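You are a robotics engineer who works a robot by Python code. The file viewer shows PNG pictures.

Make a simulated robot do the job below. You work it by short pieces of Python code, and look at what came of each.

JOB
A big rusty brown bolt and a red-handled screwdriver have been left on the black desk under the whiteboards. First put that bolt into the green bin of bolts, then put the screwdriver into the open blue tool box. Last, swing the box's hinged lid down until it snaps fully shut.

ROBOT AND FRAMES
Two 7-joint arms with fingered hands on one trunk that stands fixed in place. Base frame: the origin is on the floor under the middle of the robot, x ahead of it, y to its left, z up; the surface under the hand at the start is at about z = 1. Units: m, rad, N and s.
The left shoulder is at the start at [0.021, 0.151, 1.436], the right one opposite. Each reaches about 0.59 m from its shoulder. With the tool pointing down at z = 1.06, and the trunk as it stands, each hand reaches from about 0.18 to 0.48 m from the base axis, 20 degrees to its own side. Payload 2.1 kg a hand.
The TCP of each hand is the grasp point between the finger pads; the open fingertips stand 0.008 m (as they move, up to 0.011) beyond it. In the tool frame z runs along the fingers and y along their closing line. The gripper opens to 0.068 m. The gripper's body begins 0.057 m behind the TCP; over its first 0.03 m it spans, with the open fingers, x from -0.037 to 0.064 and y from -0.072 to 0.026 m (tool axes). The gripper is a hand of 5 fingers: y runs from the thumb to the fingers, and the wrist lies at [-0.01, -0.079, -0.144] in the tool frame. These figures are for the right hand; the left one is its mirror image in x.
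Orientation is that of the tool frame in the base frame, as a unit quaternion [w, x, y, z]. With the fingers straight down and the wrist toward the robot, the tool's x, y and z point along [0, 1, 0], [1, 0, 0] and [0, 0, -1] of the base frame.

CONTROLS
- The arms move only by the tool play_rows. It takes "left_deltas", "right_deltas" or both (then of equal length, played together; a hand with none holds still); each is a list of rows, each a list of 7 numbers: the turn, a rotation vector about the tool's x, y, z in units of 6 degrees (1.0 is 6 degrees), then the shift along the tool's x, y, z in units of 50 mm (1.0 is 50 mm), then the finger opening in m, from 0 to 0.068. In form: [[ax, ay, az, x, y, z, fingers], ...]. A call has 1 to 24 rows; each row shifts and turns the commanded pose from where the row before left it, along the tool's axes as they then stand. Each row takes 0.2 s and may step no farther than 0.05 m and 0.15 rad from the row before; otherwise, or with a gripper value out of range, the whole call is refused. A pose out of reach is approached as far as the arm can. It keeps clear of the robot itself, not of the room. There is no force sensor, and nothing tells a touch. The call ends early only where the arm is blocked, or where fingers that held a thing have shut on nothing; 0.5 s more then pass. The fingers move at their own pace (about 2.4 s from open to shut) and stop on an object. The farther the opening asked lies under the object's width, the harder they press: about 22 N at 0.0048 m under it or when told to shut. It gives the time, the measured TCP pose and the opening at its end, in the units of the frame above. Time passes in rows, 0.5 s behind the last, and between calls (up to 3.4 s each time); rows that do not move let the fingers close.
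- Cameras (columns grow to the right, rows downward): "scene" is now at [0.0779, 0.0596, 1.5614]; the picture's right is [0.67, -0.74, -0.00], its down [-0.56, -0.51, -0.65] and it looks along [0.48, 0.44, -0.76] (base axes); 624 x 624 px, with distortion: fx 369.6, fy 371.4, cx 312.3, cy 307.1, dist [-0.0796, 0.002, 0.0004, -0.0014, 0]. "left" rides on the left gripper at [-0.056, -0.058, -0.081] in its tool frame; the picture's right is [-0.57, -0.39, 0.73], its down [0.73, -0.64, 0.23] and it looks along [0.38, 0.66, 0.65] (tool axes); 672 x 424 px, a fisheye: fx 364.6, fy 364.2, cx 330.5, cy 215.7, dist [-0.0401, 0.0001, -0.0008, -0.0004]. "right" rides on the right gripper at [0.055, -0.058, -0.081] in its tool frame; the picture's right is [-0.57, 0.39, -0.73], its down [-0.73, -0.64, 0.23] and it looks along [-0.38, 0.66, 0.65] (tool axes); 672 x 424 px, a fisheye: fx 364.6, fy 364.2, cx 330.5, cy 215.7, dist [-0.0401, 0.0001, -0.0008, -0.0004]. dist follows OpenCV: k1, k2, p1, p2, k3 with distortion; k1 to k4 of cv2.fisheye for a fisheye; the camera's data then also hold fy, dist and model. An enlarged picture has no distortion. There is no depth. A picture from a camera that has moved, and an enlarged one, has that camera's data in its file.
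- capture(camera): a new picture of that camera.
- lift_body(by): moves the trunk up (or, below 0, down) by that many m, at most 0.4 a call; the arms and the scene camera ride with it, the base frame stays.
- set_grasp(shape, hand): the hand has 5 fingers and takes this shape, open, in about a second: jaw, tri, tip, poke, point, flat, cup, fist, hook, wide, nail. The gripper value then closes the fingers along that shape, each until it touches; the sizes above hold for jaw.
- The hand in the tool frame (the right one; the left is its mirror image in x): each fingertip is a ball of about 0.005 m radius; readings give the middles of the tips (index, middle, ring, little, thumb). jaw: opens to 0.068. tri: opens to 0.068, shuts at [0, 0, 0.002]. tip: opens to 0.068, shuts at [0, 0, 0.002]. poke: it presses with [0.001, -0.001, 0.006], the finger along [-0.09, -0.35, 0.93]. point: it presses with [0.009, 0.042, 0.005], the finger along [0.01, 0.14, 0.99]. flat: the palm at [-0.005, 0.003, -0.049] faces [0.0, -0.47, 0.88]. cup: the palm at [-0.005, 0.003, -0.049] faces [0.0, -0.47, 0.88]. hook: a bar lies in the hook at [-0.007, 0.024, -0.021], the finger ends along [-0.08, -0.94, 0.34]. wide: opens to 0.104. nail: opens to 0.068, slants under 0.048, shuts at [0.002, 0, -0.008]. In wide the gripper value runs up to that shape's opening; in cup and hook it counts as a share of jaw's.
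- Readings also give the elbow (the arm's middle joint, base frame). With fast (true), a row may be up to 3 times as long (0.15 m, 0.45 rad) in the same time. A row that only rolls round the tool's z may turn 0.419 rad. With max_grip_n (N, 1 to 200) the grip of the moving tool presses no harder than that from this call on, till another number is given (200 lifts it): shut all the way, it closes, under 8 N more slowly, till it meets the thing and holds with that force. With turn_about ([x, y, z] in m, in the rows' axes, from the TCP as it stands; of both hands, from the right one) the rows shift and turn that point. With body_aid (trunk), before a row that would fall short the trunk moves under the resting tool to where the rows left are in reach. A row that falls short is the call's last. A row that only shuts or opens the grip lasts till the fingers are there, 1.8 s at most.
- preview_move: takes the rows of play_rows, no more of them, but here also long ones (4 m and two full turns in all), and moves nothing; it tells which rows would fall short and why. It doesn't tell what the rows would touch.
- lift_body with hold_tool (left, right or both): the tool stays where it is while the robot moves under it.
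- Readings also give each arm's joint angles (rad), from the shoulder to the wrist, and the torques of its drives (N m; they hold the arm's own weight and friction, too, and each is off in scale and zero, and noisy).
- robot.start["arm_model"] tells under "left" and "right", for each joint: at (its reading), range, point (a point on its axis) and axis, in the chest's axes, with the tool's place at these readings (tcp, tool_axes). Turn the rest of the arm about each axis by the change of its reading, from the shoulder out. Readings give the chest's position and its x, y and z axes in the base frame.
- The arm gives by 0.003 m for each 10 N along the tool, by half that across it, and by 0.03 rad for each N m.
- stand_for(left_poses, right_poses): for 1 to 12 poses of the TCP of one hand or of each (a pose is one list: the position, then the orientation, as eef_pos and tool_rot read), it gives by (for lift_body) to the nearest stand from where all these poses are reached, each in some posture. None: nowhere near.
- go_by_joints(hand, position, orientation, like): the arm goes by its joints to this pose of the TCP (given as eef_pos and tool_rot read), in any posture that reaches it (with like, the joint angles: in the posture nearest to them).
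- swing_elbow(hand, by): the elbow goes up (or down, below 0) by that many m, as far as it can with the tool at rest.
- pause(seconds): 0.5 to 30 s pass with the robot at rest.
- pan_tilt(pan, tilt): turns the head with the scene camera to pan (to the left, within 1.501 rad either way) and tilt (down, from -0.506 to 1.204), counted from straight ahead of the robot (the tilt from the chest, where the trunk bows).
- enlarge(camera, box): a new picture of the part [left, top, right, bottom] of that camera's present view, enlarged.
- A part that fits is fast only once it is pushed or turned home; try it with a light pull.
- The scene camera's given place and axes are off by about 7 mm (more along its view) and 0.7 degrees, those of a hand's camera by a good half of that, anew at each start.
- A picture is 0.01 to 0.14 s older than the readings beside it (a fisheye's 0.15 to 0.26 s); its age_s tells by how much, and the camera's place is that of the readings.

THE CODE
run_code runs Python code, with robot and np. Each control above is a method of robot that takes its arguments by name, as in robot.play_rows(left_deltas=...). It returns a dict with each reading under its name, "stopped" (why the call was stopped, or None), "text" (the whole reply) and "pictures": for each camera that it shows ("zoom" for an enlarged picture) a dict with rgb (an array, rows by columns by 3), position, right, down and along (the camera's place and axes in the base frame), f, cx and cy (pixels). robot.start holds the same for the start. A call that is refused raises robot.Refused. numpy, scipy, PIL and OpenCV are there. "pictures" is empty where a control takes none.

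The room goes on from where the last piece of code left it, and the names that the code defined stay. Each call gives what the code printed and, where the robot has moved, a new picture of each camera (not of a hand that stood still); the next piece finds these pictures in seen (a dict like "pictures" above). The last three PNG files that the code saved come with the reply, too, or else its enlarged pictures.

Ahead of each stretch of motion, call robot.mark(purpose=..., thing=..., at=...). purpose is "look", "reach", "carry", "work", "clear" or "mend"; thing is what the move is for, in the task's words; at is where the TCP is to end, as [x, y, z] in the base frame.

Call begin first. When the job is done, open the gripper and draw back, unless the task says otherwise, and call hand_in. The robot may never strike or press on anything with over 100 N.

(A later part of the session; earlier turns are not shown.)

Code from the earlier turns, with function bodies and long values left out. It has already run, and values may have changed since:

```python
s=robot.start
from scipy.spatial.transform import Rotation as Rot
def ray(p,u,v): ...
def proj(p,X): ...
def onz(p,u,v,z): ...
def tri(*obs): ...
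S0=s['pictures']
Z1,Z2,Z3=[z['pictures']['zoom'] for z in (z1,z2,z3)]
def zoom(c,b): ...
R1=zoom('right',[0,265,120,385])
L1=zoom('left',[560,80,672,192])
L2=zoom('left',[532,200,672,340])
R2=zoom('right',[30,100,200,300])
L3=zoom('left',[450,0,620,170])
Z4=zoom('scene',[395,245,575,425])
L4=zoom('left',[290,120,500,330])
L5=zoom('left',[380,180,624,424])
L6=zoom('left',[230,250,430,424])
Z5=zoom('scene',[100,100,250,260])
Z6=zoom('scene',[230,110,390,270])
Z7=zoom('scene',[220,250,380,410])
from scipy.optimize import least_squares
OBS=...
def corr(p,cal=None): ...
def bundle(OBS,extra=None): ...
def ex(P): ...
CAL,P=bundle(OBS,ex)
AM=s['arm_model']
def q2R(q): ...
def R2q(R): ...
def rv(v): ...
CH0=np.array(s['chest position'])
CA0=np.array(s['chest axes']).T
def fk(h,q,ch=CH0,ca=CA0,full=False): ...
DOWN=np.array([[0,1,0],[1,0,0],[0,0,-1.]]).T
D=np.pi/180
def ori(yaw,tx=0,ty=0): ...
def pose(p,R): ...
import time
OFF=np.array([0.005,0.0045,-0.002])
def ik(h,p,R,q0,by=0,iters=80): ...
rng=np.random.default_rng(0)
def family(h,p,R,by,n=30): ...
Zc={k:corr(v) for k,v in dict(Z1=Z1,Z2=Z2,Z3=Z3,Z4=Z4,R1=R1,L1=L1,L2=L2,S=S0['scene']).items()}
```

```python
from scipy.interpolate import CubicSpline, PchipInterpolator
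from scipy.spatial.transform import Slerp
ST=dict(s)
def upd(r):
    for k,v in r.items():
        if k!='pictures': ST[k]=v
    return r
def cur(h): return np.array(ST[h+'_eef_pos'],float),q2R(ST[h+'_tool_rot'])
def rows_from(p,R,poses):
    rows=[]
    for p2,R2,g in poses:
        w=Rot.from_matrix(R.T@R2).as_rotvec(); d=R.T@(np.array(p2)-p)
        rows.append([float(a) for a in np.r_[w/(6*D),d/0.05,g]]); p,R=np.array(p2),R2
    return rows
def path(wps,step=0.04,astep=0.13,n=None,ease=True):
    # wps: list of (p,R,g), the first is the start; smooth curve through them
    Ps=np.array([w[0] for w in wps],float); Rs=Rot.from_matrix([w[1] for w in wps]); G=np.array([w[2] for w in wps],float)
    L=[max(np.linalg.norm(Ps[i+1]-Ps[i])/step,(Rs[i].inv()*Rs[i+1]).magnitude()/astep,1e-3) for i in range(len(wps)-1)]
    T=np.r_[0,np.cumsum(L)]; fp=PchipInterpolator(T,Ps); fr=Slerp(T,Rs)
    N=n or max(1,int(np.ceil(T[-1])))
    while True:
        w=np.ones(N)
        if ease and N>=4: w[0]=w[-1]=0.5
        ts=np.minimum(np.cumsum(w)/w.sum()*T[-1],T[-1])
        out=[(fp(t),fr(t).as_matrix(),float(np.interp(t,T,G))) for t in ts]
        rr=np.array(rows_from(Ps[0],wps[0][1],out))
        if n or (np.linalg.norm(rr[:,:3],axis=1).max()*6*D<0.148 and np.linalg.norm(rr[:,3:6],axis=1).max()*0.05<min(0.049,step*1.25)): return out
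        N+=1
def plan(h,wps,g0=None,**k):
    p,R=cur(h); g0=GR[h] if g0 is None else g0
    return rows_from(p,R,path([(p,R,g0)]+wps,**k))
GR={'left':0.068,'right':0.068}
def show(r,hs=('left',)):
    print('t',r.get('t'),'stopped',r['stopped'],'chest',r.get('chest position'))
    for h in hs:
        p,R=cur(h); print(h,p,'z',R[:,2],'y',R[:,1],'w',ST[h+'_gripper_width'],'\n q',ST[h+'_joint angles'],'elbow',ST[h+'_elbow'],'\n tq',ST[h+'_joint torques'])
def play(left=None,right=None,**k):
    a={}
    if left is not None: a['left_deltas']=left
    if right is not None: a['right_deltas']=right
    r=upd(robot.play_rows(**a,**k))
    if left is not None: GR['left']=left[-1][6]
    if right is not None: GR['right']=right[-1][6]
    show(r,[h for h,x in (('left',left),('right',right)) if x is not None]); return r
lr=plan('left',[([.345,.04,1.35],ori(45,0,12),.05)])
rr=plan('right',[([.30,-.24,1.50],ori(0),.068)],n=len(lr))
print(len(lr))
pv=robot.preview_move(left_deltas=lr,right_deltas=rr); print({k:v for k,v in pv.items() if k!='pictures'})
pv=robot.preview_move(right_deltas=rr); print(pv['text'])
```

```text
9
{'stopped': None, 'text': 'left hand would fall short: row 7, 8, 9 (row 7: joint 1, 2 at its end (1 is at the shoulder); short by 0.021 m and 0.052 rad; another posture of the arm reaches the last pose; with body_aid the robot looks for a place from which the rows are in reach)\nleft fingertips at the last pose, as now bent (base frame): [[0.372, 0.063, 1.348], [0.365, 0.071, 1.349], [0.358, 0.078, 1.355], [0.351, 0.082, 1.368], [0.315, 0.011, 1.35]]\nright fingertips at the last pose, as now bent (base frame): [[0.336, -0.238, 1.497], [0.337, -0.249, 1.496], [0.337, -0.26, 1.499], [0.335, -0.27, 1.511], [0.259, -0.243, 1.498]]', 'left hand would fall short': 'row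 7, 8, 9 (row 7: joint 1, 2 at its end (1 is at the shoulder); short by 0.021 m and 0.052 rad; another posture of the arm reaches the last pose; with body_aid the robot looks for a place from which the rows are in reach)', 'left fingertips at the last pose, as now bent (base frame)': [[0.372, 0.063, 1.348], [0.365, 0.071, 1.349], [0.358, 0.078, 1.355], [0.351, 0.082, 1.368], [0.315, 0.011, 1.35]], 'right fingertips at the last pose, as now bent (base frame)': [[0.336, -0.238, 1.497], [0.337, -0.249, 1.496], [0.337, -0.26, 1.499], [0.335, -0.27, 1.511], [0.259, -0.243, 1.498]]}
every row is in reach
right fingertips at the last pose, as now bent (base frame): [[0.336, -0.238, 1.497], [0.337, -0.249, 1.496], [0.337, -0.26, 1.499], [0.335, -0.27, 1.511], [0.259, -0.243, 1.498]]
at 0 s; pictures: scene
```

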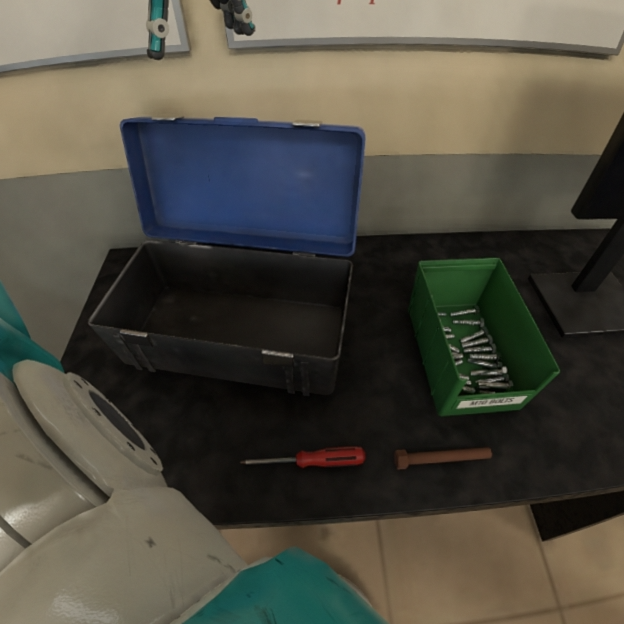

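```python
for via in ([.26,.31,1.37],[.26,.29,1.39],[.27,.27,1.37],[.255,.32,1.40]):
    lr=plan('left',[(via,ori(10,0,3),.063),([.335,.035,1.34],ori(45,0,12),.05)])
    rr=plan('right',[([.30,-.24,1.50],ori(0),.068)],n=len(lr))
    pv=robot.preview_move(left_deltas=lr,right_deltas=rr); print(via,len(lr),pv['text'].split('\n')[0])
qa=np.array(s['left_joint angles']); qb,e,pts=ik('left',[.335,.035,1.34],ori(45,0,12),[2.06,-.1,-2.37,1.59,1.71,-1.34,2.18]); print(qb,e,pts[3])
for t in np.linspace(0,1,9):
    p,R,pts,_=fk('left',qa+(qb-qa)*t,full=True); print(p,R[:,2],pts[3])
nb=np.array([0.834,0.552,0]); YB=np.degrees(np.arctan2(nb[1],nb[0]))
for nm,p,R,by in (('sd',[.228,.165,1.012],ori(45),-.24),('sd',[.228,.165,1.012],ori(45),-.1),('box',[.33,.41,1.03],ori(YB),-.1),('lid',[.44,.53,1.318],ori(YB,-76),-.1)):
    print(nm,by,R[:,2])
    for q,pts in family('left',p,R,by): print(np.round(q,2),pts[3],pts[5])
```

```text
[0.26, 0.31, 1.37] 14 left hand would fall short: row 12, 13, 14 (row 12: joint 1, 2 at its end (1 is at the shoulder); short by 0.013 m and 0.017 rad; another posture of the arm reaches the last pose; with body_aid the robot looks for a place from which the rows are in reach)
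[0.26, 0.29, 1.39] 12 left hand would fall short: row 10, 11, 12 (row 10: joint 1, 2 at its end (1 is at the shoulder); short by 0.012 m and 0.017 rad; another posture of the arm reaches the last pose; with body_aid the robot looks for a place from which the rows are in reach)
[0.27, 0.27, 1.37] 11 left hand would fall short: row 9, 10, 11 (row 9: joint 1, 2 at its end (1 is at the shoulder); short by 0.007 m and 0.017 rad; another posture of the arm reaches the last pose; with body_aid the robot looks for a place from which the rows are in reach)
[0.255, 0.32, 1.4] 14 left hand would fall short: row 12, 13, 14 (row 12: joint 1, 2 at its end (1 is at the shoulder); short by 0.013 m and 0.017 rad; another posture of the arm reaches the last pose; with body_aid the robot looks for a place from which the rows are in reach)
[ 2.2923 -0.0411 -2.2264  1.5817  1.8774 -1.5058  2.0106] 7.278318006113363e-06 [0.2    0.1256 1.5648]
[0.2509 0.3245 1.5007] [ 0.0022  0.0016 -1.    ] [0.0335 0.3608 1.4973]
[0.2638 0.3219 1.4438] [-0.0616 -0.3698 -0.9271] [0.0417 0.3686 1.4474]
[0.2919 0.276  1.4003] [-0.1697 -0.6319 -0.7562] [0.0742 0.3614 1.4073]
[0.3176 0.1981 1.3799] [-0.3353 -0.7315 -0.5937] [0.1219 0.3395 1.3886]
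[0.324  0.109  1.3753] [-0.5071 -0.684  -0.5245] [0.1716 0.305  1.3962]
[0.3099 0.0326 1.3691] [-0.6154 -0.5404 -0.5738] [0.2099 0.2619 1.4273]
[ 0.2929 -0.0104  1.3507] [-0.6072 -0.3457 -0.7154] [0.2276 0.2144 1.4734]
[ 0.297  -0.0096  1.3312] [-0.4511 -0.1168 -0.8848] [0.2219 0.1665 1.5232]
[0.33   0.0305 1.342 ] [-0.147   0.147  -0.9782] [0.195  0.1211 1.5668]
sd -0.24 [ 0.  0. -1.]
sd -0.1 [ 0.  0. -1.]
[-0.37  0.03 -0.22  2.24  2.57  1.48 -2.21] [-0.0312  0.1568  1.1217] [0.165  0.116  1.1558]
[-0.41 -0.26 -0.05  2.24 -0.66 -1.3   0.67] [-0.036   0.0972  1.131 ] [0.1649 0.1159 1.1558]
[-0.41 -0.38  0.02  2.24  2.46  1.22 -2.58] [-0.0331  0.0738  1.1382] [0.165  0.1161 1.1558]
[-0.41 -0.38  0.02  2.24  2.46  1.22 -2.58] [-0.0331  0.0738  1.1382] [0.165  0.1161 1.1558]
[-0.41 -0.38  0.02  2.24 -0.68 -1.22  0.56] [-0.0331  0.0738  1.1382] [0.1649 0.116  1.1558]
[-0.41 -0.38  0.02  2.24 -0.68 -1.22  0.56] [-0.0331  0.0738  1.1382] [0.165  0.116  1.1558]
[-0.13  0.55 -0.62  2.24  2.84  1.74 -1.67] [0.0194 0.2569 1.1395] [0.165  0.116  1.1558]
[-0.11  0.58 -0.64  2.24 -0.28 -1.75  1.5 ] [0.0229 0.2607 1.1415] [0.1649 0.116  1.1558]
[ 0.05  0.71 -0.85  2.24 -0.16 -1.8   1.7 ] [0.0495 0.2833 1.1573] [0.1649 0.116  1.1558]
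[ 1.18  0.78 -2.16  2.24  0.39 -1.69  2.58] [0.178  0.2926 1.2556] [0.1649 0.116  1.1558]
[ 1.24  0.75 -2.23  2.24 -2.73  1.67 -0.51] [0.1849 0.2882 1.262 ] [0.165  0.116  1.1558]
[ 1.48  0.54 -2.54  2.24 -2.6   1.53 -0.24] [0.2178 0.2543 1.295 ] [0.165  0.116  1.1558]
[ 1.49  0.53 -2.55  2.24  0.55 -1.53  2.91] [0.2184 0.2535 1.2957] [0.165  0.1159 1.1559]
box -0.1 [ 0.  0. -1.]
[ 0.18  0.56  0.38  1.37  0.34 -1.11  0.16] [0.0797 0.2784 1.1605] [0.2584 0.3745 1.1739]
[ 0.63  0.09  1.11  1.37 -0.17 -1.17 -0.59] [0.1602 0.1968 1.1652] [0.2585 0.3745 1.1738]
[0.78 0.03 1.31 1.37 2.84 1.13 2.37] [0.1818 0.1865 1.1824] [0.2584 0.3746 1.1738]
[ 0.81  0.03  1.36  1.37 -0.32 -1.12 -0.81] [0.186  0.185  1.1866] [0.2585 0.3745 1.1738]
[ 0.81  0.03  1.36  1.37 -0.33 -1.12 -0.81] [0.1867 0.1848 1.1873] [0.2585 0.3745 1.1738]
[ 0.85  0.02  1.41  1.37 -0.36 -1.1  -0.86] [0.1914 0.1835 1.1923] [0.2584 0.3745 1.1738]
[ 0.1   0.94 -0.08  1.37 -2.54  0.91 -2.54] [0.0628 0.3304 1.2072] [0.2584 0.3745 1.1738]
[ 0.12  1.03 -0.22  1.37 -2.49  0.86 -2.44] [0.0639 0.3394 1.2212] [0.2584 0.3745 1.1738]
[ 0.13  1.05 -0.26  1.37 -2.48  0.84 -2.42] [0.0644 0.3413 1.2245] [0.2585 0.3745 1.1738]
[1.3  0.08 2.   1.37 2.49 0.86 1.77] [0.2305 0.1949 1.2649] [0.2584 0.3745 1.1738]
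[ 1.1   1.31 -1.73  1.37  0.78 -0.53  1.26] [0.0948 0.3594 1.2935] [0.2584 0.3745 1.1738]
[ 1.2   1.31 -1.87  1.37  0.78 -0.51  1.3 ] [0.0979 0.3591 1.2975] [0.2584 0.3745 1.1738]
[ 1.67  1.2  -2.55  1.37  0.71 -0.38  1.63] [0.1203 0.3527 1.3213] [0.2585 0.3745 1.1738]
[ 1.67  1.2  -2.55  1.37 -2.43  0.38 -1.51] [0.1203 0.3527 1.3213] [0.2585 0.3745 1.1739]
[ 1.67  1.2  -2.55  1.37 -2.43  0.38 -1.51] [0.1203 0.3527 1.3213] [0.2585 0.3745 1.1739]
[ 1.67  1.2  -2.55  1.37 -2.43  0.38 -1.51] [0.1203 0.3527 1.3213] [0.2586 0.3745 1.1739]
[ 1.67  0.39  2.55  1.37 -0.78 -0.52 -1.97] [0.2239 0.2499 1.3306] [0.2584 0.3746 1.1739]
lid -0.1 [ 0.8091  0.5355 -0.2419]
[ 0.85  0.79  0.24  0.75  2.84 -0.2  -2.51] [0.1536 0.3139 1.2527] [0.3022 0.4507 1.2759]
[0.83 0.87 0.05 0.76 0.32 0.2  0.21] [0.1459 0.3219 1.2571] [0.3021 0.4506 1.2759]
[ 0.83  0.86  0.05  0.75 -2.84 -0.2  -2.92] [0.1463 0.3216 1.2571] [0.3022 0.4507 1.2759]
[ 0.83  0.86  0.05  0.75 -2.84 -0.2  -2.92] [0.1463 0.3216 1.2571] [0.3022 0.4507 1.2759]
[ 0.83  0.88  0.02  0.75 -2.75 -0.21 -2.98] [0.1451 0.3229 1.2581] [0.3022 0.4507 1.2759]
[ 0.83  0.88  0.02  0.75 -2.75 -0.21 -2.98] [0.1451 0.3229 1.2581] [0.3022 0.4507 1.2759]
[ 0.84  0.95 -0.17  0.76  0.85  0.25 -0.12] [0.1393 0.3295 1.2643] [0.3022 0.4506 1.2759]
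[ 0.85  0.97 -0.23  0.75 -2.21 -0.27  2.98] [0.1382 0.331  1.2662] [0.3022 0.4507 1.2759]
[ 1.15  0.49  1.14  0.76  1.28 -0.58 -1.99] [0.1961 0.2773 1.2688] [0.3021 0.4506 1.276 ]
[ 0.87  1.02 -0.39  0.76  1.17  0.32 -0.26] [0.1348 0.3352 1.272 ] [0.3021 0.4505 1.276 ]
[ 0.88  1.02 -0.4   0.76  1.18  0.32 -0.26] [0.1348 0.3353 1.2724] [0.3022 0.4506 1.2759]
[ 0.94  1.08 -0.63  0.76  1.41  0.39 -0.32] [0.1318 0.3398 1.2809] [0.3021 0.4505 1.276 ]
[ 1.13  1.15 -1.1   0.76  1.7   0.51 -0.32] [0.13   0.3446 1.2973] [0.3022 0.4506 1.2759]
[ 1.2   1.16 -1.24  0.76 -1.37 -0.54  2.83] [0.1302 0.3453 1.3016] [0.3021 0.4506 1.2759]
[ 1.58  1.16 -1.98  0.76 -1.06 -0.69  2.92] [0.1351 0.345  1.3238] [0.3021 0.4506 1.276 ]
[ 1.61  1.15 -2.04  0.76 -1.03 -0.71  2.94] [0.136  0.3446 1.3256] [0.3022 0.4507 1.2759]
[ 1.71  1.12 -2.27  0.76 -0.93 -0.75  2.98] [0.1394 0.3428 1.3323] [0.3022 0.4507 1.2759]
[ 1.81  1.07 -2.55  0.76  2.34  0.81 -0.09] [0.1451 0.3391 1.3406] [0.3022 0.4506 1.2759]
[ 1.77  0.61  2.44  0.76  0.13 -0.98 -2.63] [0.1958 0.2932 1.3482] [0.3021 0.4507 1.2759]
at 0 s; pictures: scene
```

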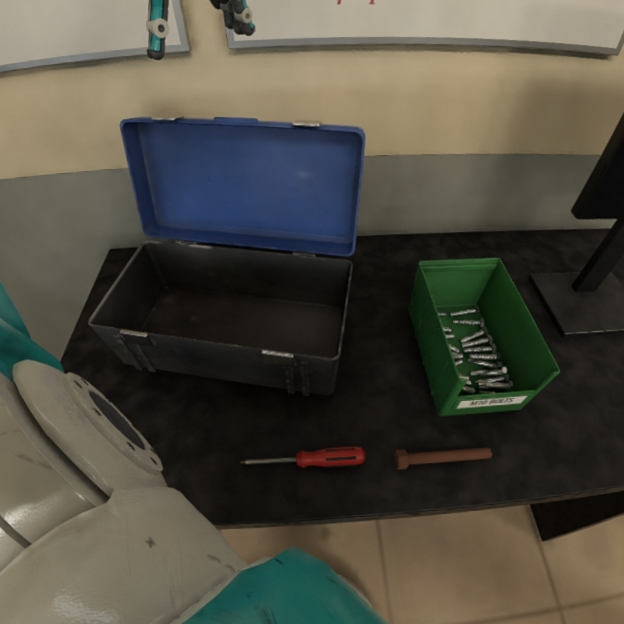

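```python
qb,e,pts=ik('left',[.337,.036,1.34],ori(45,0,12),[2.15,.04,-2.08,1.58,1.72,-1.66,2.0]); print(qb,e,pts[3])
robot.mark(purpose='clear',thing='room over the rusty bolt for the left hand',at=[.30,-.24,1.50])
r=play(right=plan('right',[([.30,-.24,1.50],ori(0),.068)]))
robot.mark(purpose='reach',thing='big rusty brown bolt',at=[.337,.036,1.10])
r=upd(robot.go_by_joints(hand='left',position=[.337,.036,1.34],orientation=R2q(ori(45,0,12)),like=[float(a) for a in qb])); show(r)
```

```text
[ 2.1647  0.0425 -2.0699  1.5738  1.7261 -1.6603  2.0384] 0.00010240697377858928 [0.2149 0.1417 1.5453]
t 2.7 stopped None chest [0.0055, -0.0001, 1.4362]
right [ 0.2988 -0.2429  1.4988] z [ 0.0014  0.0014 -1.    ] y [ 1.     -0.      0.0014] w 0.0678 
 q [2.175, 1.185, -1.293, 1.787, -1.538, 1.801, -2.536] elbow [0.1042, -0.3438, 1.5019] 
 tq [3.19, -1.58, 1.87, -0.62, -0.02, -0.19, -0.02]
t 7.2 stopped None chest [0.0077, -0.002, 1.4362]
left [0.3379 0.0352 1.3399] z [-0.1489  0.1453 -0.9781] y [ 0.7048  0.7094 -0.0018] w 0.0675 
 q [2.131, 0.087, -2.028, 1.604, 1.677, -1.698, 2.053] elbow [0.2145, 0.1457, 1.5431] 
 tq [5.49, 1.14, 1.25, -1.3, -0.14, -0.1, 0.0]
at 7 s; pictures: scene, right, left
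```

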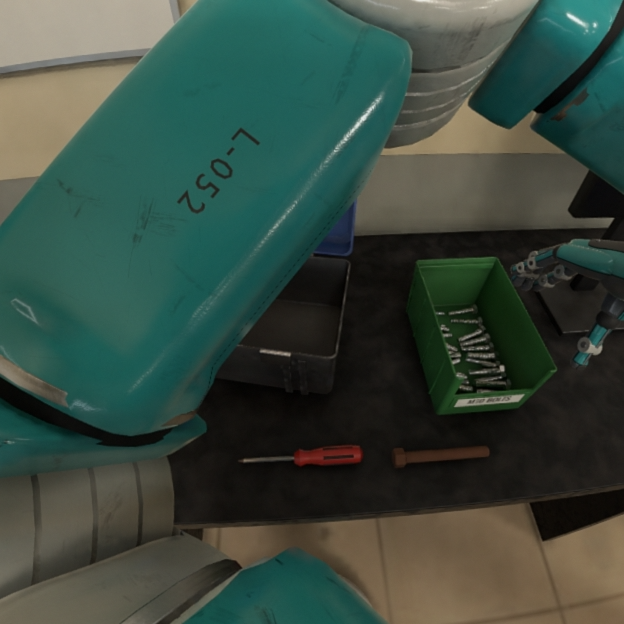

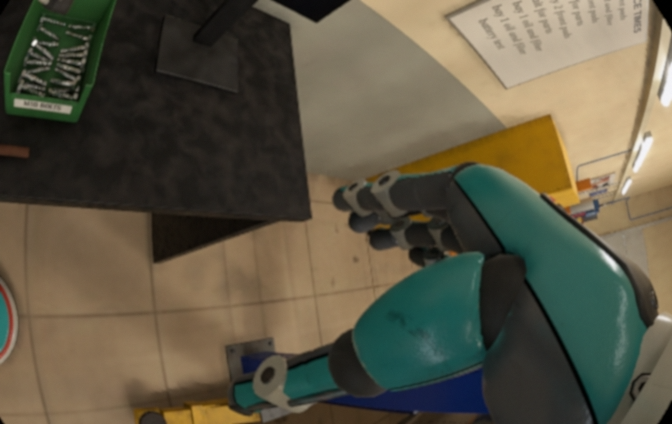

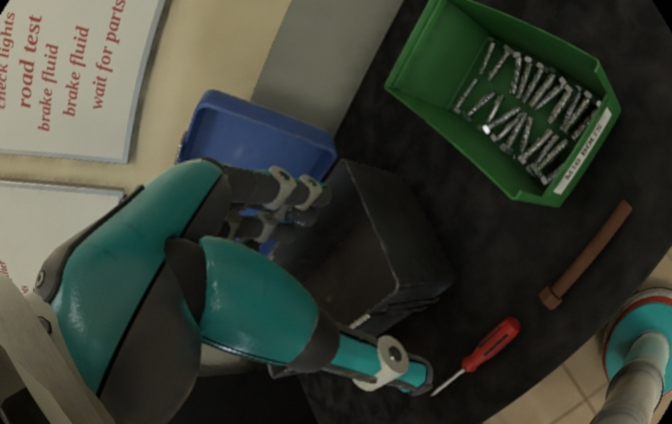

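```python
S1=dict(seen)
def tag(d):
    for k in d: d[k]['cam']=k
    return d
tag(S1)
def zoom(c,b):
    p=robot.enlarge(camera=c,box=b)['pictures']['zoom']; p['cam']=c; return p
M1=zoom('left',[520,185,655,320]); M2=zoom('left',[415,295,535,415]); M3=zoom('left',[160,60,360,240])
for n in ('bolt tip','bolt head'): print(n,proj(corr(M1),P[n]))
for n in ('sd tip','sd butt','sd collar','sd stripe a','sd stripe b'): print(n,proj(corr(M2),P[n]))
for n in ('lid TR','lid BR','box BR'): print(n,proj(corr(M3),P[n]))
```

```text
bolt tip [[459.1924 159.581 ]]
bolt head [[108.7257 434.4367]]
sd tip [[101.4958 462.6158]]
sd butt [[480.7552 144.0433]]
sd collar [[250.3872 337.4414]]
sd stripe a [[334.7871 287.2227]]
sd stripe b [[438.5097 203.8872]]
lid TR [[173.0642 210.485 ]]
lid BR [[604.8267 372.6635]]
box BR [[622.746  394.9116]]
at 7 s; pictures: 041_zoom.png, 042_zoom.png, 043_zoom.png
```

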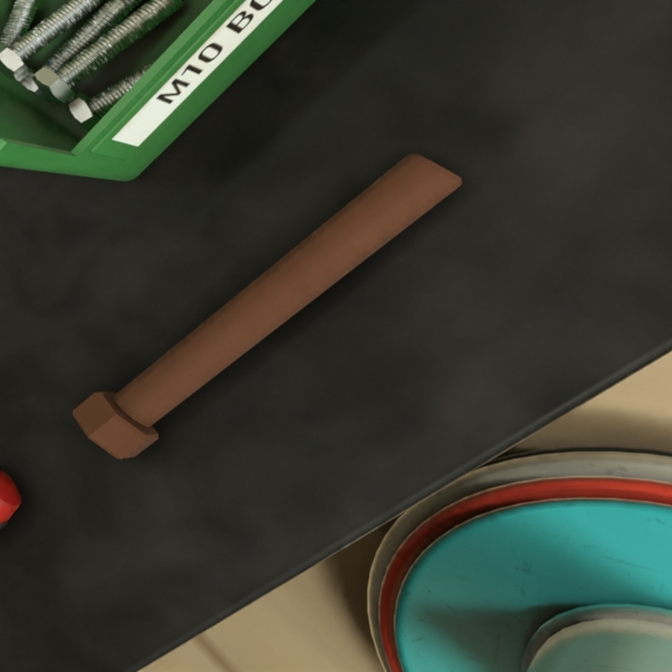

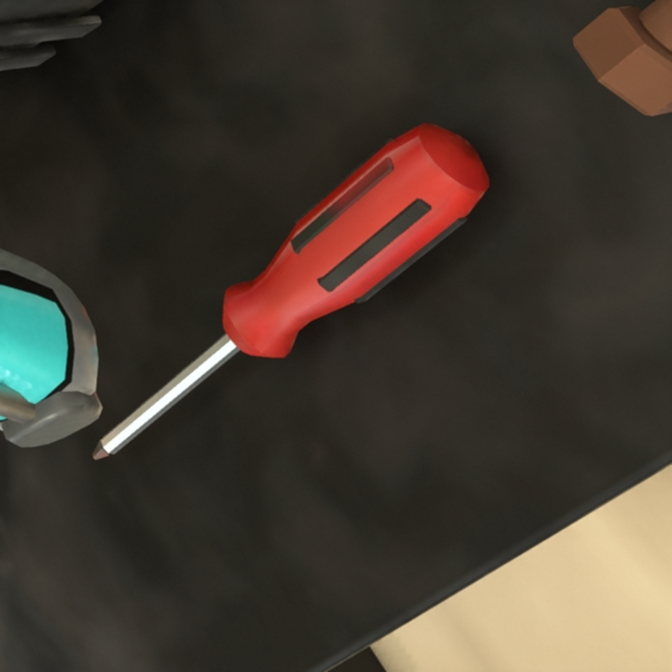

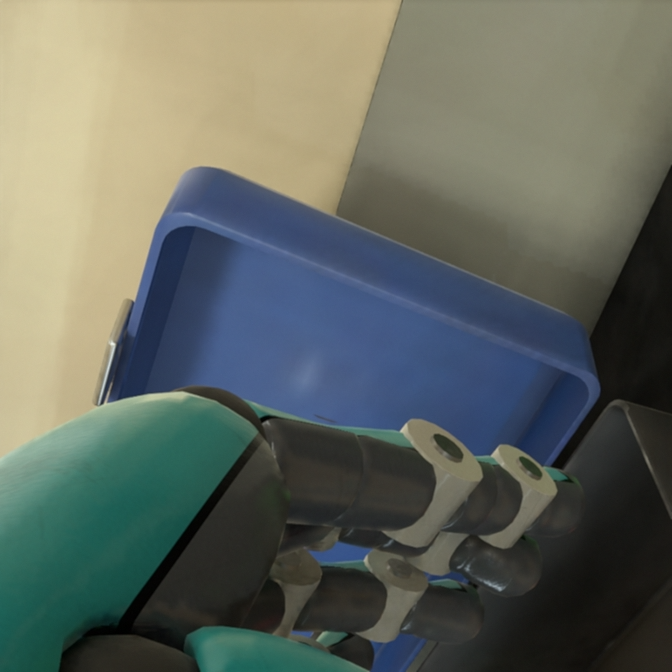

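```python
robot.mark(purpose='reach',thing='big rusty brown bolt',at=[.337,.036,1.10])
r=upd(robot.lift_body(by=-0.24)); show(r,('left','right')); print(r['chest axes'])
```

```text
t 10.7 stopped None chest [0.0163, -0.0024, 1.1956]
left [0.3365 0.0357 1.1004] z [-0.1485  0.1455 -0.9782] y [ 0.7074  0.7068 -0.0022] w 0.0675 
 q [1.913, 0.178, -1.686, 1.663, 1.428, -2.019, 2.093] elbow [0.2427, 0.1661, 1.2544] 
 tq [5.75, 0.23, 1.5, -0.88, -0.17, -0.06, 0.07]
right [ 0.2992 -0.2435  1.2604] z [ 0.      0.0028 -1.    ] y [1. 0. 0.] w 0.0678 
 q [1.869, 1.126, -0.792, 1.838, -1.635, 2.009, -2.51] elbow [0.1362, -0.3428, 1.2377] 
 tq [2.7, -0.39, 1.47, -0.4, -0.03, -0.27, -0.03]
[[0.9985, 0.0001, -0.0549], [0.0, 1.0, 0.0015], [0.0549, -0.0015, 0.9985]]
at 11 s; pictures: scene, right, left
```

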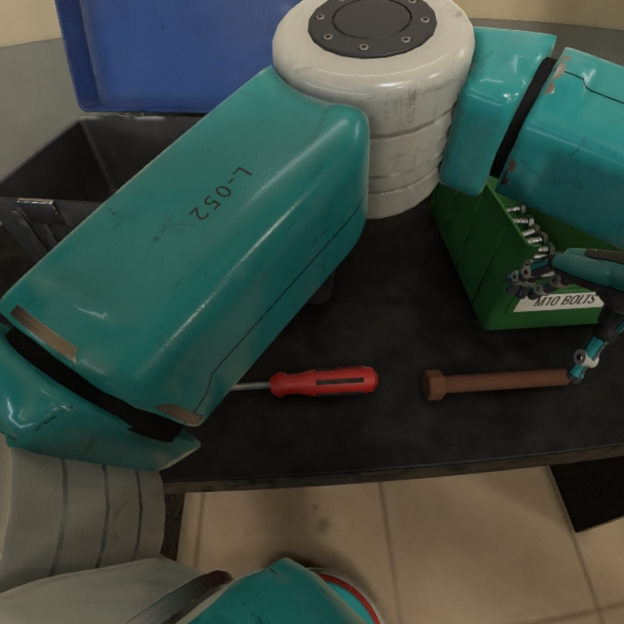

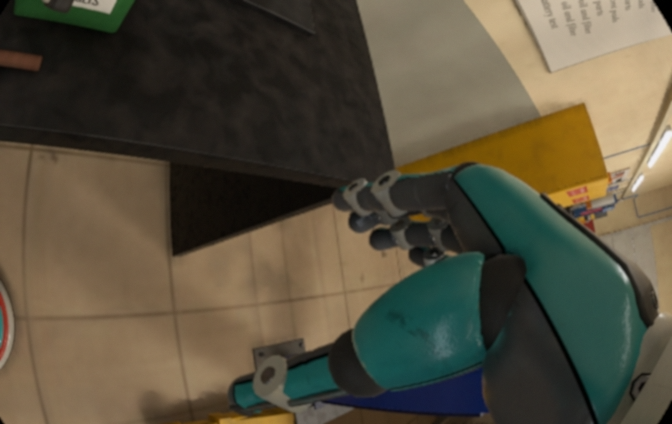

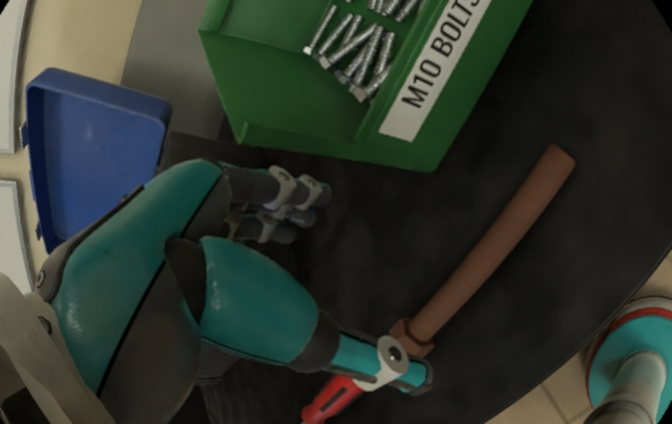

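```python
S2=tag(dict(seen))
N1=zoom('left',[370,130,600,360]); N2=zoom('scene',[410,225,620,435]); N3=zoom('scene',[225,300,395,470])
p,R=cur('left')
tips=p+np.array(ST['left_fingertips'])@R.T
print('tips in scene zoom',proj(corr(N2),tips),'\nraw',proj(N2,tips))
print('tips in left',proj(corr(S2['left']),tips),'\nraw',proj(S2['left'],tips))
for n in ('bolt tip','bolt head','bin FL bottom'): print(n,proj(corr(N1),P[n]),proj(corr(N2),P[n]))
```

```text
tips in scene zoom [[338.2314 211.5415]
 [303.2287 208.6858]
 [277.0393 197.8163]
 [274.601  171.3848]
 [460.6549 433.6241]] 
raw [[323.6583 205.6611]
 [289.2108 202.5287]
 [263.3765 191.5068]
 [260.6816 165.1753]
 [438.3672 422.7124]]
tips in left [[316.1599 200.6351]
 [301.7427 221.2184]
 [281.5277 238.3631]
 [247.1045 252.6798]
 [408.8574 386.7582]] 
raw [[316.7421 202.7749]
 [302.3225 223.7807]
 [281.9886 241.3382]
 [247.1757 256.1971]
 [412.7361 391.9646]]
bolt tip [[511.393   73.7505]] [[449.1615 437.5821]]
bolt head [[ 81.176  519.3424]] [[ 51.0782 449.4391]]
bin FL bottom [[131.2503 149.2701]] [[208.6511 301.9468]]
at 11 s; pictures: 046_zoom.png, 047_zoom.png, 048_zoom.png
```

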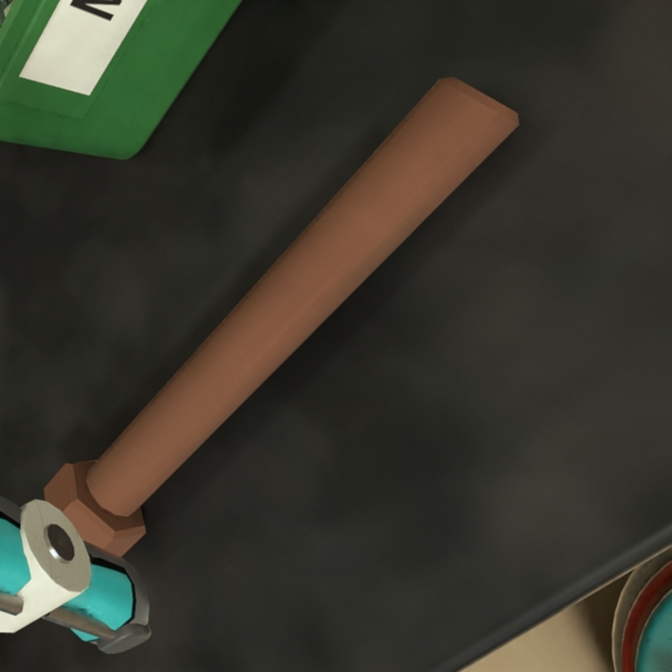

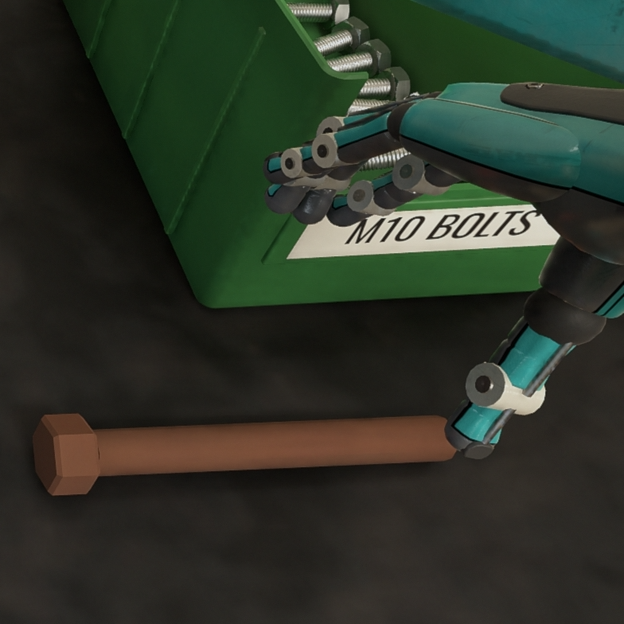

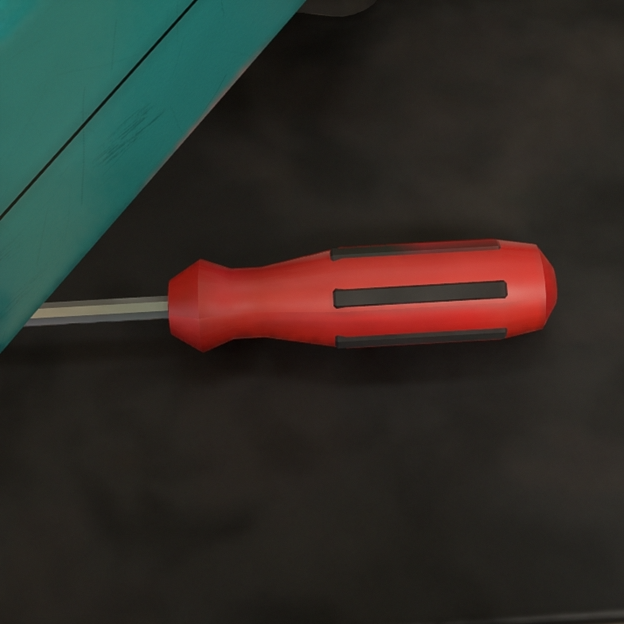

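```python
def add(n,*o): OBS.setdefault(n,[]).extend(o)
add('bolt tip',(M1,438,167),(N1,482,101),(N2,450,438))
add('bolt head',(N2,48,454))
add('bolt neck',(M1,136,413),(N1,113,491),(N2,91,452),(Z2,146,291),(R1,254,300))
add('bin FL bottom',(N1,131,157),(N2,206,306),(M1,131,179))
add('sd tip',(M2,95,458))
add('sd butt',(M2,462,143),(N3,556,287))
add('sd stripe a',(M2,323,286),(N3,333,298))
add('sd stripe b',(M2,426,203),(N3,507,289))
add('label BL',(Z2,340,95),(M1,138,146),(N1,90,95),(N2,287,258))
add('label TL',(Z2,358,67),(M1,112,139),(N1,19,76))
add('lid TR',(M3,168,219)); add('lid BR',(M3,594,378)); add('box BR',(M3,617,402))
add('bin FL',(N2,335,74))
KNOWN=[(N2,345,212,tips[0]),(N2,309,208,tips[1]),(N2,283,198,tips[2]),(N2,464,436,tips[4]),(S2['left'],318,197,tips[0]),(S2['left'],305,216,tips[1]),(S2['left'],285,233,tips[2]),(S2['left'],415,378,tips[4])]
def bundle2(OBS,KNOWN,extra=None):
    names=list(OBS); cams=['scene','left','right']
    X0=np.array([tri(*[(corr(p),u,v) for p,u,v in OBS[n]])[0] for n in names])
    views={}; I=[];C=[];V=[];O=[];Ms=[];DL=[];W=[]
    allobs=[(i,o) for i,n in enumerate(names) for o in OBS[n]]+[(len(names)+j,k[:3]) for j,k in enumerate(KNOWN)]
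    for i,(p,u,v) in allobs:
        M=np.array([p['right'],p['down'],p['along']]).T; o,d=ray(p,u,v)
        key=(p['cam'],)+tuple(np.round(o,3)); views.setdefault(key,len(views))
        I.append(i);C.append(cams.index(p['cam']));V.append(views[key]);O.append(o);Ms.append(M);DL.append(np.linalg.solve(M,d))
    I,C,V,O,Ms,DL=map(np.array,(I,C,V,O,Ms,DL)); nv=len(views)
    XK=np.array([k[3] for k in KNOWN]).reshape(-1,3)
    sig=np.array([[.004,.004,.007]+[.007]*3]+[[.0025,.0025,.004]+[.004]*3]*2)
    def f(x):
        cal=x[:18].reshape(3,6); pv=x[18:18+6*nv].reshape(nv,6); X=x[18+6*nv:].reshape(-1,3)
        e=cal[C]+pv[V]; v=np.r_[X,XK][I]-(O+np.einsum('nij,nj->ni',Ms,e[:,:3]))
        d=np.einsum('nij,nj->ni',Ms,Rot.from_rotvec(e[:,3:]).apply(DL)); L=np.linalg.norm(v,axis=1)[:,None]
        r=np.cross(v/L,d)/np.hypot(0.001,0.0005/L)
        return np.r_[r.ravel(),(cal/sig).ravel(),(pv/([.001]*3+[.002]*3)).ravel(),extra(dict(zip(names,X))) if extra else []]
    sol=least_squares(f,np.r_[np.zeros(18+6*nv),X0.ravel()],loss='soft_l1',f_scale=2)
    print('cost',sol.cost); 
    for k,i in views.items(): print(k[0],np.array(k[1:]),sol.x[18+6*i:24+6*i])
    return {c:sol.x[6*i:6*i+6] for i,c in enumerate(cams)},dict(zip(names,sol.x[18+6*nv:].reshape(-1,3)))
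CAL,P=bundle2(OBS,KNOWN,ex); print(CAL)
for n in P: print(n,P[n],tri(*[(corr(p),u,v) for p,u,v in OBS[n]])[1])
for n in ('bolt tip','bolt neck','bin FL bottom','label BL'): print(n,tri(*[(corr(p),u,v) for p,u,v in OBS[n] if p is N1 or p is N2]))
dist=np.dot((P['bolt tip']+P['bolt neck'])/2-corr(N2)['position'],corr(N2)['along']); print('dia',45*dist/N2['f'], 'head',81*dist/N2['f'])
```

```text
cost 40.750301736698475
scene [0.078 0.06  1.561] [-0.0005  0.0001 -0.0002  0.0001  0.0001  0.0006]
right [0.34  0.081 1.62 ] [-0.0002  0.0003  0.0001 -0.0005 -0.0001  0.0003]
left [0.197 0.274 1.581] [ 0.0002  0.      0.     -0.0002  0.0009 -0.0013]
left [ 0.346 -0.056  1.408] [ 0.0001  0.0001 -0.0001 -0.0007  0.0002  0.0006]
left [ 0.346 -0.055  1.169] [-0.0005  0.0002 -0.0002 -0.0003  0.0001 -0.0003]
scene [0.092 0.054 1.321] [ 0.0003 -0.0003  0.0003 -0.0001 -0.0003  0.0001]
{'scene': array([-0.0032, -0.0039,  0.0032, -0.0004, -0.0032,  0.0116]), 'left': array([-0.0011,  0.0016, -0.0042, -0.0058,  0.0055, -0.0046]), 'right': array([-0.0012,  0.0018,  0.0016, -0.0018, -0.0003,  0.0013])}
bolt tip [ 0.3881 -0.0071  1.0099] [0.0012, 0.0013, 0.002, 0.0005, 0.0011, 0.001]
bolt head [0.2871 0.0947 1.0127] [0.0008, 0.0005, 0.0005, 0.0004]
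sd tip [0.1321 0.2626 1.0124] [0.0003, 0.0002, 0.0004]
sd butt [0.2624 0.1343 1.0105] [0.0011, 0.0004, 0.0013, 0.0013, 0.0007]
sd collar [0.1912 0.2033 1.0146] [0.0007, 0.0007]
sd stripe a [0.2164 0.1705 1.0231] [0.0007, 0.0002, 0.0005, 0.0008]
sd stripe b [0.2469 0.1396 1.0232] [0.0006, 0.0002, 0.0004, 0.0003]
bin BL [0.5497 0.245  1.1269] [0.0005, 0.0005, 0.0006]
bin BR [0.6553 0.1434 1.1248] [0.0005, 0.0007, 0.0002]
bin FR [ 0.4922 -0.0197  1.1237] [0.0008, 0.0007, 0.0011]
bin FL [0.3883 0.0834 1.1249] [0.0001, 0.0003, 0.0003, 0.0001]
bin FL bottom [0.394  0.0825 1.0019] [0.0009, 0.0011, 0.0008, 0.0002, 0.0002, 0.0005]
mon base FL top [ 0.6857 -0.0192  1.0162] [0.0002, 0.0008, 0.0009]
mon base BL top [0.7957 0.0903 1.0173] [0.0004, 0.0011, 0.0015]
box latchR r [0.2688 0.279  1.1259] [0.0005, 0.0005]
box latchR l [0.2441 0.3158 1.1259] [0.0004, 0.0004]
box latchL r [0.1498 0.4659 1.126 ] [0.0005, 0.0005]
box latchL l [0.1251 0.5025 1.1259] [0.0003, 0.0003]
box FR [0.3087 0.23   1.1219] [0.0002, 0.0002]
box BR [0.4743 0.3375 1.1222] [0.0011, 0.0008, 0.0007]
box BL [0.2619 0.6616 1.1234] [0.0009, 0.0009]
lid TR [0.5237 0.37   1.3228] [0.0005, 0.0005, 0.0003]
lid BR [0.484  0.3405 1.1326] [0.0018, 0.0006, 0.0012]
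lid TL [0.3156 0.697  1.3227] [0.0001, 0.0001]
lid BL [0.2703 0.6662 1.132 ] [0.0006, 0.0006]
lid mark [0.4795 0.4826 1.214 ] [0.0003, 0.0003]
hingeR r [0.4439 0.3929 1.1254] [0.0005, 0.0005]
hingeR l [0.4221 0.4265 1.1253] [0.0002, 0.0002]
lid latchL l [0.3418 0.6402 1.3311] [0.0002, 0.0002]
lid latchL r [0.3626 0.6083 1.3308] [0.0001, 0.0001]
bolt neck [0.2982 0.0836 1.0107] [0.001, 0.0004, 0.0004, 0.0007, 0.0007]
label BL [0.4027 0.0673 1.0362] [0.0006, 0.0002, 0.0006, 0.0002]
label TL [0.4027 0.0673 1.0601] [0.0006, 0.0002, 0.0005]
bolt tip (array([ 0.3872, -0.0075,  1.0109]), [0.0001, 0.0001])
bolt neck (array([0.2989, 0.0836, 1.01  ]), [0.0003, 0.0003])
bin FL bottom (array([0.3945, 0.0825, 1.0013]), [0.0001, 0.0001])
label BL (array([0.4031, 0.0673, 1.0356]), [0.0003, 0.0003])
dia 0.015857876022431928 head 0.02854417684037747
at 11 s; pictures: none, as the robot has not moved
```

```python
Rg=ori(44.6,0,12); pg=np.array([.334,.047,1.0115])
lr=plan('left',[(pg+[0,0,.035],Rg,.04),(pg,Rg,.036)],step=0.018)
print(len(lr),robot.preview_move(left_deltas=lr)['text'])
robot.mark(purpose='reach',thing='big rusty brown bolt',at=pg.tolist())
r=play(lr)
```

```text
6 every row is in reach
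left fingertips at the last pose, as now bent (base frame): [[0.364, 0.072, 1.008], [0.357, 0.08, 1.01], [0.35, 0.087, 1.015], [0.343, 0.091, 1.029], [0.307, 0.02, 1.01]]
t 12.9 stopped None chest [0.0163, -0.0024, 1.1955]
left [0.3348 0.045  1.0111] z [-0.1485  0.1504 -0.9774] y [0.7113 0.7029 0.0001] w 0.036 
 q [1.822, 0.159, -1.974, 1.723, 1.354, -1.751, 2.241] elbow [0.2478, 0.1646, 1.2309] 
 tq [5.85, -0.09, 1.58, -0.9, -0.1, -0.11, 0.02]
at 13 s; pictures: scene, left
```

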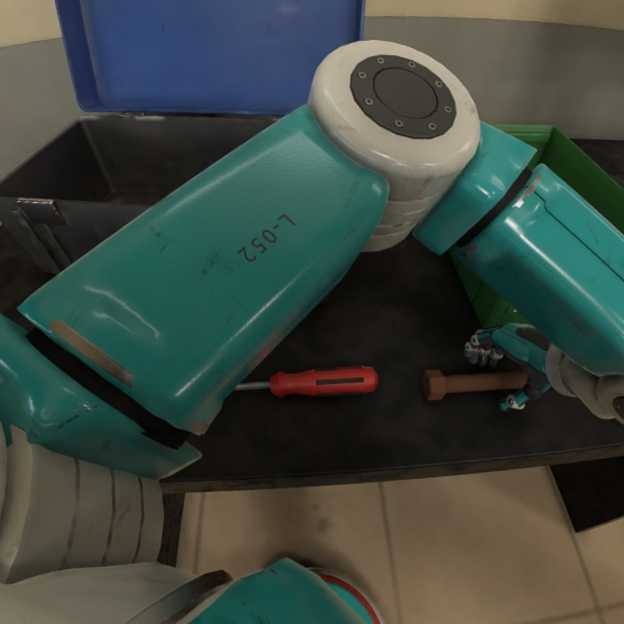

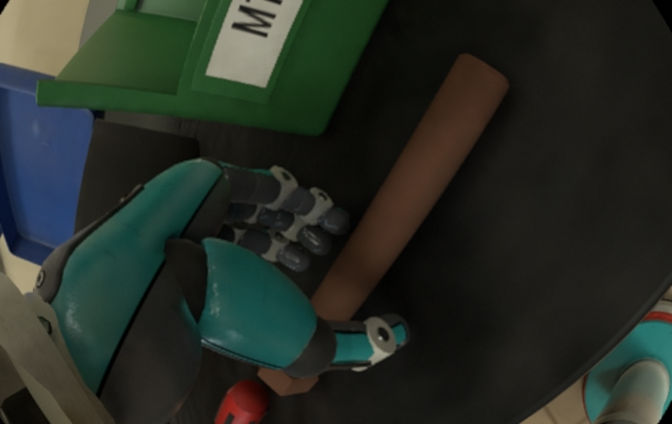

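```python
S3=tag(dict(seen)); p,R=cur('left'); c=corr(S3['left'])
for uv in ((484,72),(385,228),(340,295)): X=onz(c,*uv,1.0105); print(X,R.T@(X-p))
print(tri((c,484,72),(corr(N1),482,101),(corr(N2),450,438)), tri((c,320,133),(corr(N1),131,157),(corr(N2),206,306)))
print(p+np.array(ST['left_fingertips'])@R.T)
robot.mark(purpose='reach',thing='big rusty brown bolt',at=pg.tolist())
r=play([[0,0,0,0,0,0,0.0]]); print(ST['left_fingertips'])
```

```text
[ 0.387  -0.0075  1.0105] [-0.0725  0.0002 -0.0151]
[0.3506 0.0312 1.0105] [-0.0206  0.0015 -0.0038]
[0.3288 0.0537 1.0105] [0.01   0.0018 0.0028]
(array([ 0.3871, -0.0075,  1.0107]), [0.0002, 0.0002, 0.0001]) (array([0.3953, 0.0825, 1.0011]), [0.0012, 0.0008, 0.0005])
[[0.3535 0.0598 1.0078]
 [0.3464 0.0664 1.01  ]
 [0.339  0.0734 1.0151]
 [0.3342 0.0803 1.0246]
 [0.3182 0.0291 1.0091]]
t 14.8 stopped None chest [0.0165, -0.0024, 1.1955]
left [0.3349 0.0454 1.0104] z [-0.1463  0.1499 -0.9778] y [0.7139 0.7002 0.0005] w 0.0077 
 q [1.82, 0.159, -1.974, 1.723, 1.353, -1.751, 2.243] elbow [0.2486, 0.161, 1.2301] 
 tq [6.98, 0.21, 1.82, -0.97, -0.14, -0.23, 0.03]
[[-0.0029, 0.0097, 0.0024], [0.0076, 0.0086, 0.0026], [0.0169, 0.0061, -0.0016], [0.0281, 0.0034, -0.008], [-0.0044, -0.0087, 0.001]]
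at 15 s; pictures: scene, left
```

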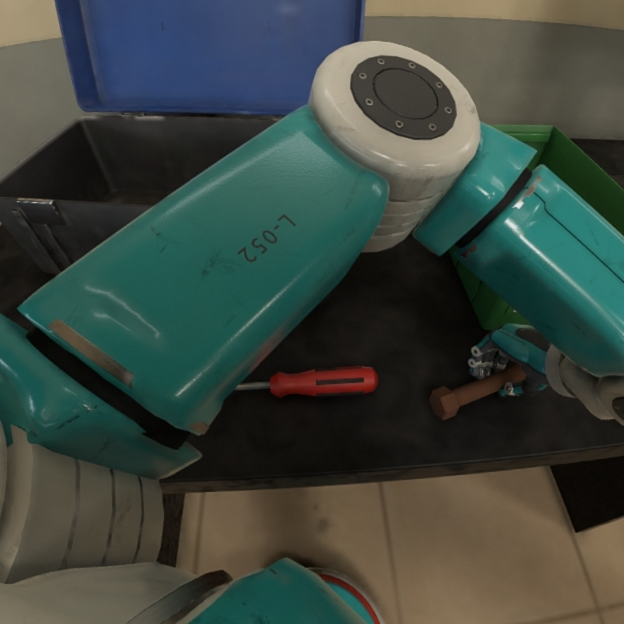

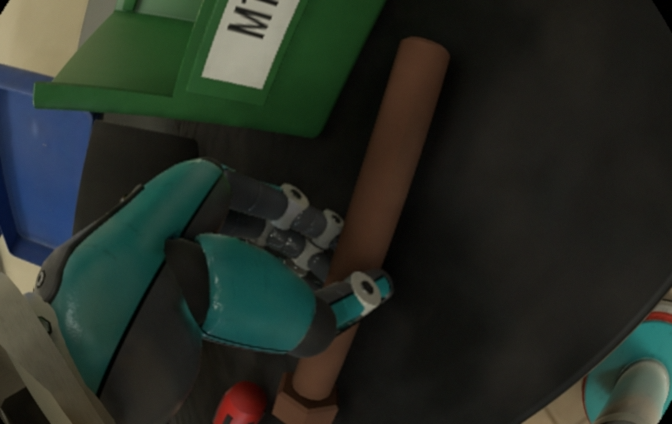

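```python
S4=tag(dict(seen))
G1=zoom('left',[260,190,430,360]); G2=zoom('scene',[420,315,560,455]); G3=zoom('left',[250,20,490,424])
```

```text
at 15 s; pictures: 054_zoom.png, 055_zoom.png, 056_zoom.png
```

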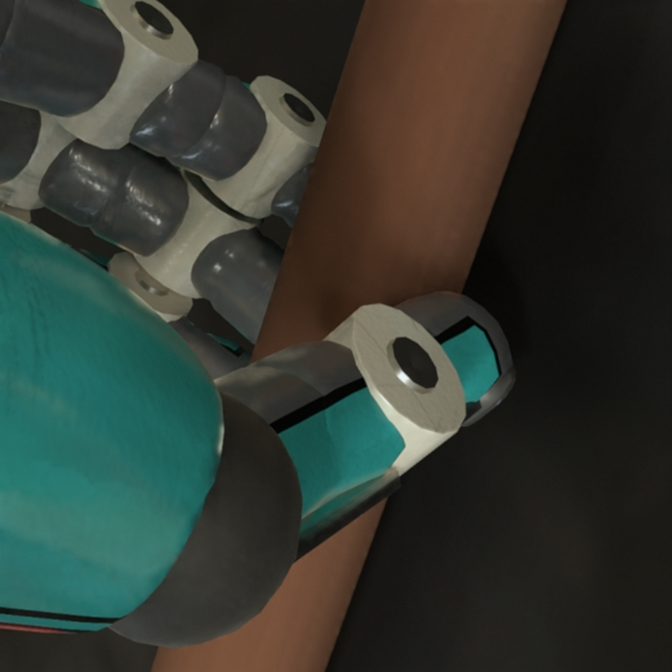

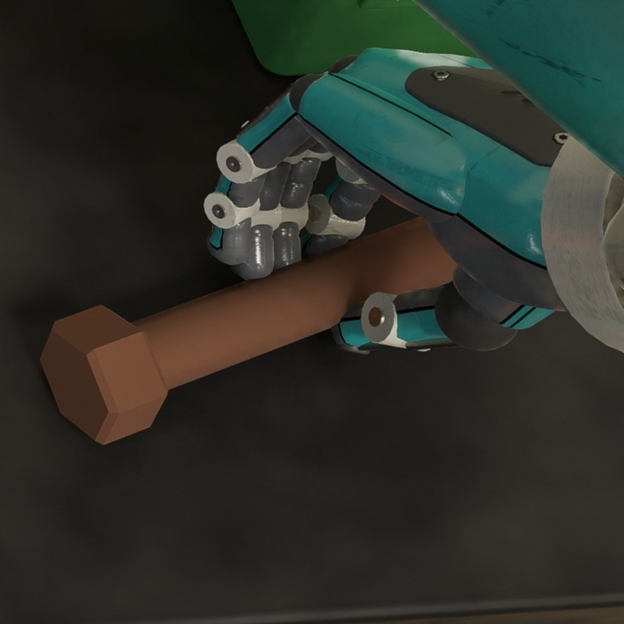

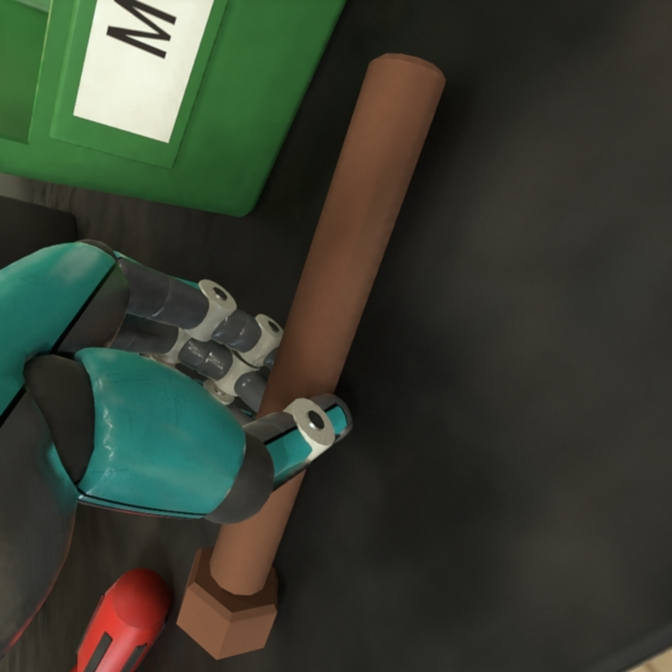

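```python
neck,e=tri((corr(G2),146,354),(corr(G3),239,573)); print(neck,e)
o,d=ray(corr(G3),406,76)
b=d@(o-neck); disc=b*b-((o-neck)@(o-neck)-0.127**2); print([o+d*t for t in (-b-np.sqrt(disc),-b+np.sqrt(disc))])
tip=o+d*(-b+np.sqrt(disc)); ax=(neck-tip)/np.linalg.norm(neck-tip); head=neck+ax*0.016
p,R=cur('left'); Bt=R.T@(tip-p); Bh=R.T@(head-p); print('tool frame',Bt,Bh,R.T@ax)
# bin frame
Fb=(P['bin FL']+P['bin FR'])/2; ab=((P['bin BL']+P['bin BR'])/2-Fb); ab[2]=0; Lb=np.linalg.norm(ab); ab/=Lb; bb=np.array([ab[1],-ab[0],0]); Wb=np.linalg.norm(P['bin FL']-P['bin FR'])
print(Fb,ab,Lb,Wb)
def binc(X): X=np.array(X)-Fb; return np.stack([X@ab,X@bb,X[...,2]+Fb[2]],-1)
def onplane(p,u,v,X0,n):
    o,d=ray(p,u,v); return o+d*((np.array(X0)-o)@n)/(d@n)
for uv in ((208,508),(474,492),(240,455),(540,434)): print('front lip',binc(onplane(corr(Z4),*uv,Fb,ab)))
for ob in ([(Z4,367,423),(R2,453,468),(L3,334,364)],[(Z4,254,431),(R2,355,455),(L3,318,441)],[(Z4,274,468),(R2,359,496),(L3,362,425)],[(Z4,190,266),(R2,361,283),(L3,152,487)]):
    X,e=tri(*[(corr(a),u,v) for a,u,v in ob]); print('pile',binc(X),e)
```

```text
[0.2899 0.0674 1.0125] [0.0018, 0.0018]
[array([ 0.3617, -0.0279,  1.056 ]), array([0.4054, 0.0155, 1.0023])]
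tool frame [-0.0708  0.0294 -0.0068] [ 0.0614 -0.0225  0.0097] [ 0.9246 -0.363   0.1157]
[0.4403 0.0319 1.1243] [0.7069 0.7073 0.    ] 0.2295028514355718 0.14640552984347702
front lip [ 0.     -0.0602  1.0738]
front lip [-0.      0.0597  1.0757]
front lip [-0.     -0.0611  1.1217]
front lip [0.     0.0635 1.1264]
pile [0.0584 0.0497 1.0367] [0.0008, 0.0001, 0.001]
pile [0.0709 0.0043 1.0133] [0.0005, 0.0005, 0.0006]
pile [0.0459 0.0052 1.0178] [0.0005, 0.001, 0.0006]
pile [0.1839 0.0059 1.0105] [0.0009, 0.0009, 0.0016]
at 15 s; pictures: none, as the robot has not moved
```

```python
def plane(p,a,b):
    o,d1=ray(p,*a); _,d2=ray(p,*b); n=np.cross(d1,d2); return o,n/np.linalg.norm(n)
o2,n2=plane(corr(G2),(152,354),(330,291)); o3,n3=plane(corr(G3),(239,573),(406,76))
tip=onplane(corr(G3),406,76,o2,n2); neck=onplane(corr(G3),239,573,o2,n2); head=onplane(corr(G2),77,395,o3,n3)
print(tip,neck,head,np.linalg.norm(tip-head))
Bt=R.T@(tip-p); Bh=R.T@(head-p); print('tool frame',Bt,Bh,(Bh-Bt)/np.linalg.norm(Bh-Bt))
```

```text
[0.3992 0.0094 1.0098] [0.2857 0.073  1.0076] [0.2736 0.075  1.0113] 0.14174727743463839
tool frame [-0.0693  0.0207 -0.0143] [ 0.0628 -0.023   0.0126] [ 0.9321 -0.3087  0.1893]
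at 15 s; pictures: none, as the robot has not moved
```

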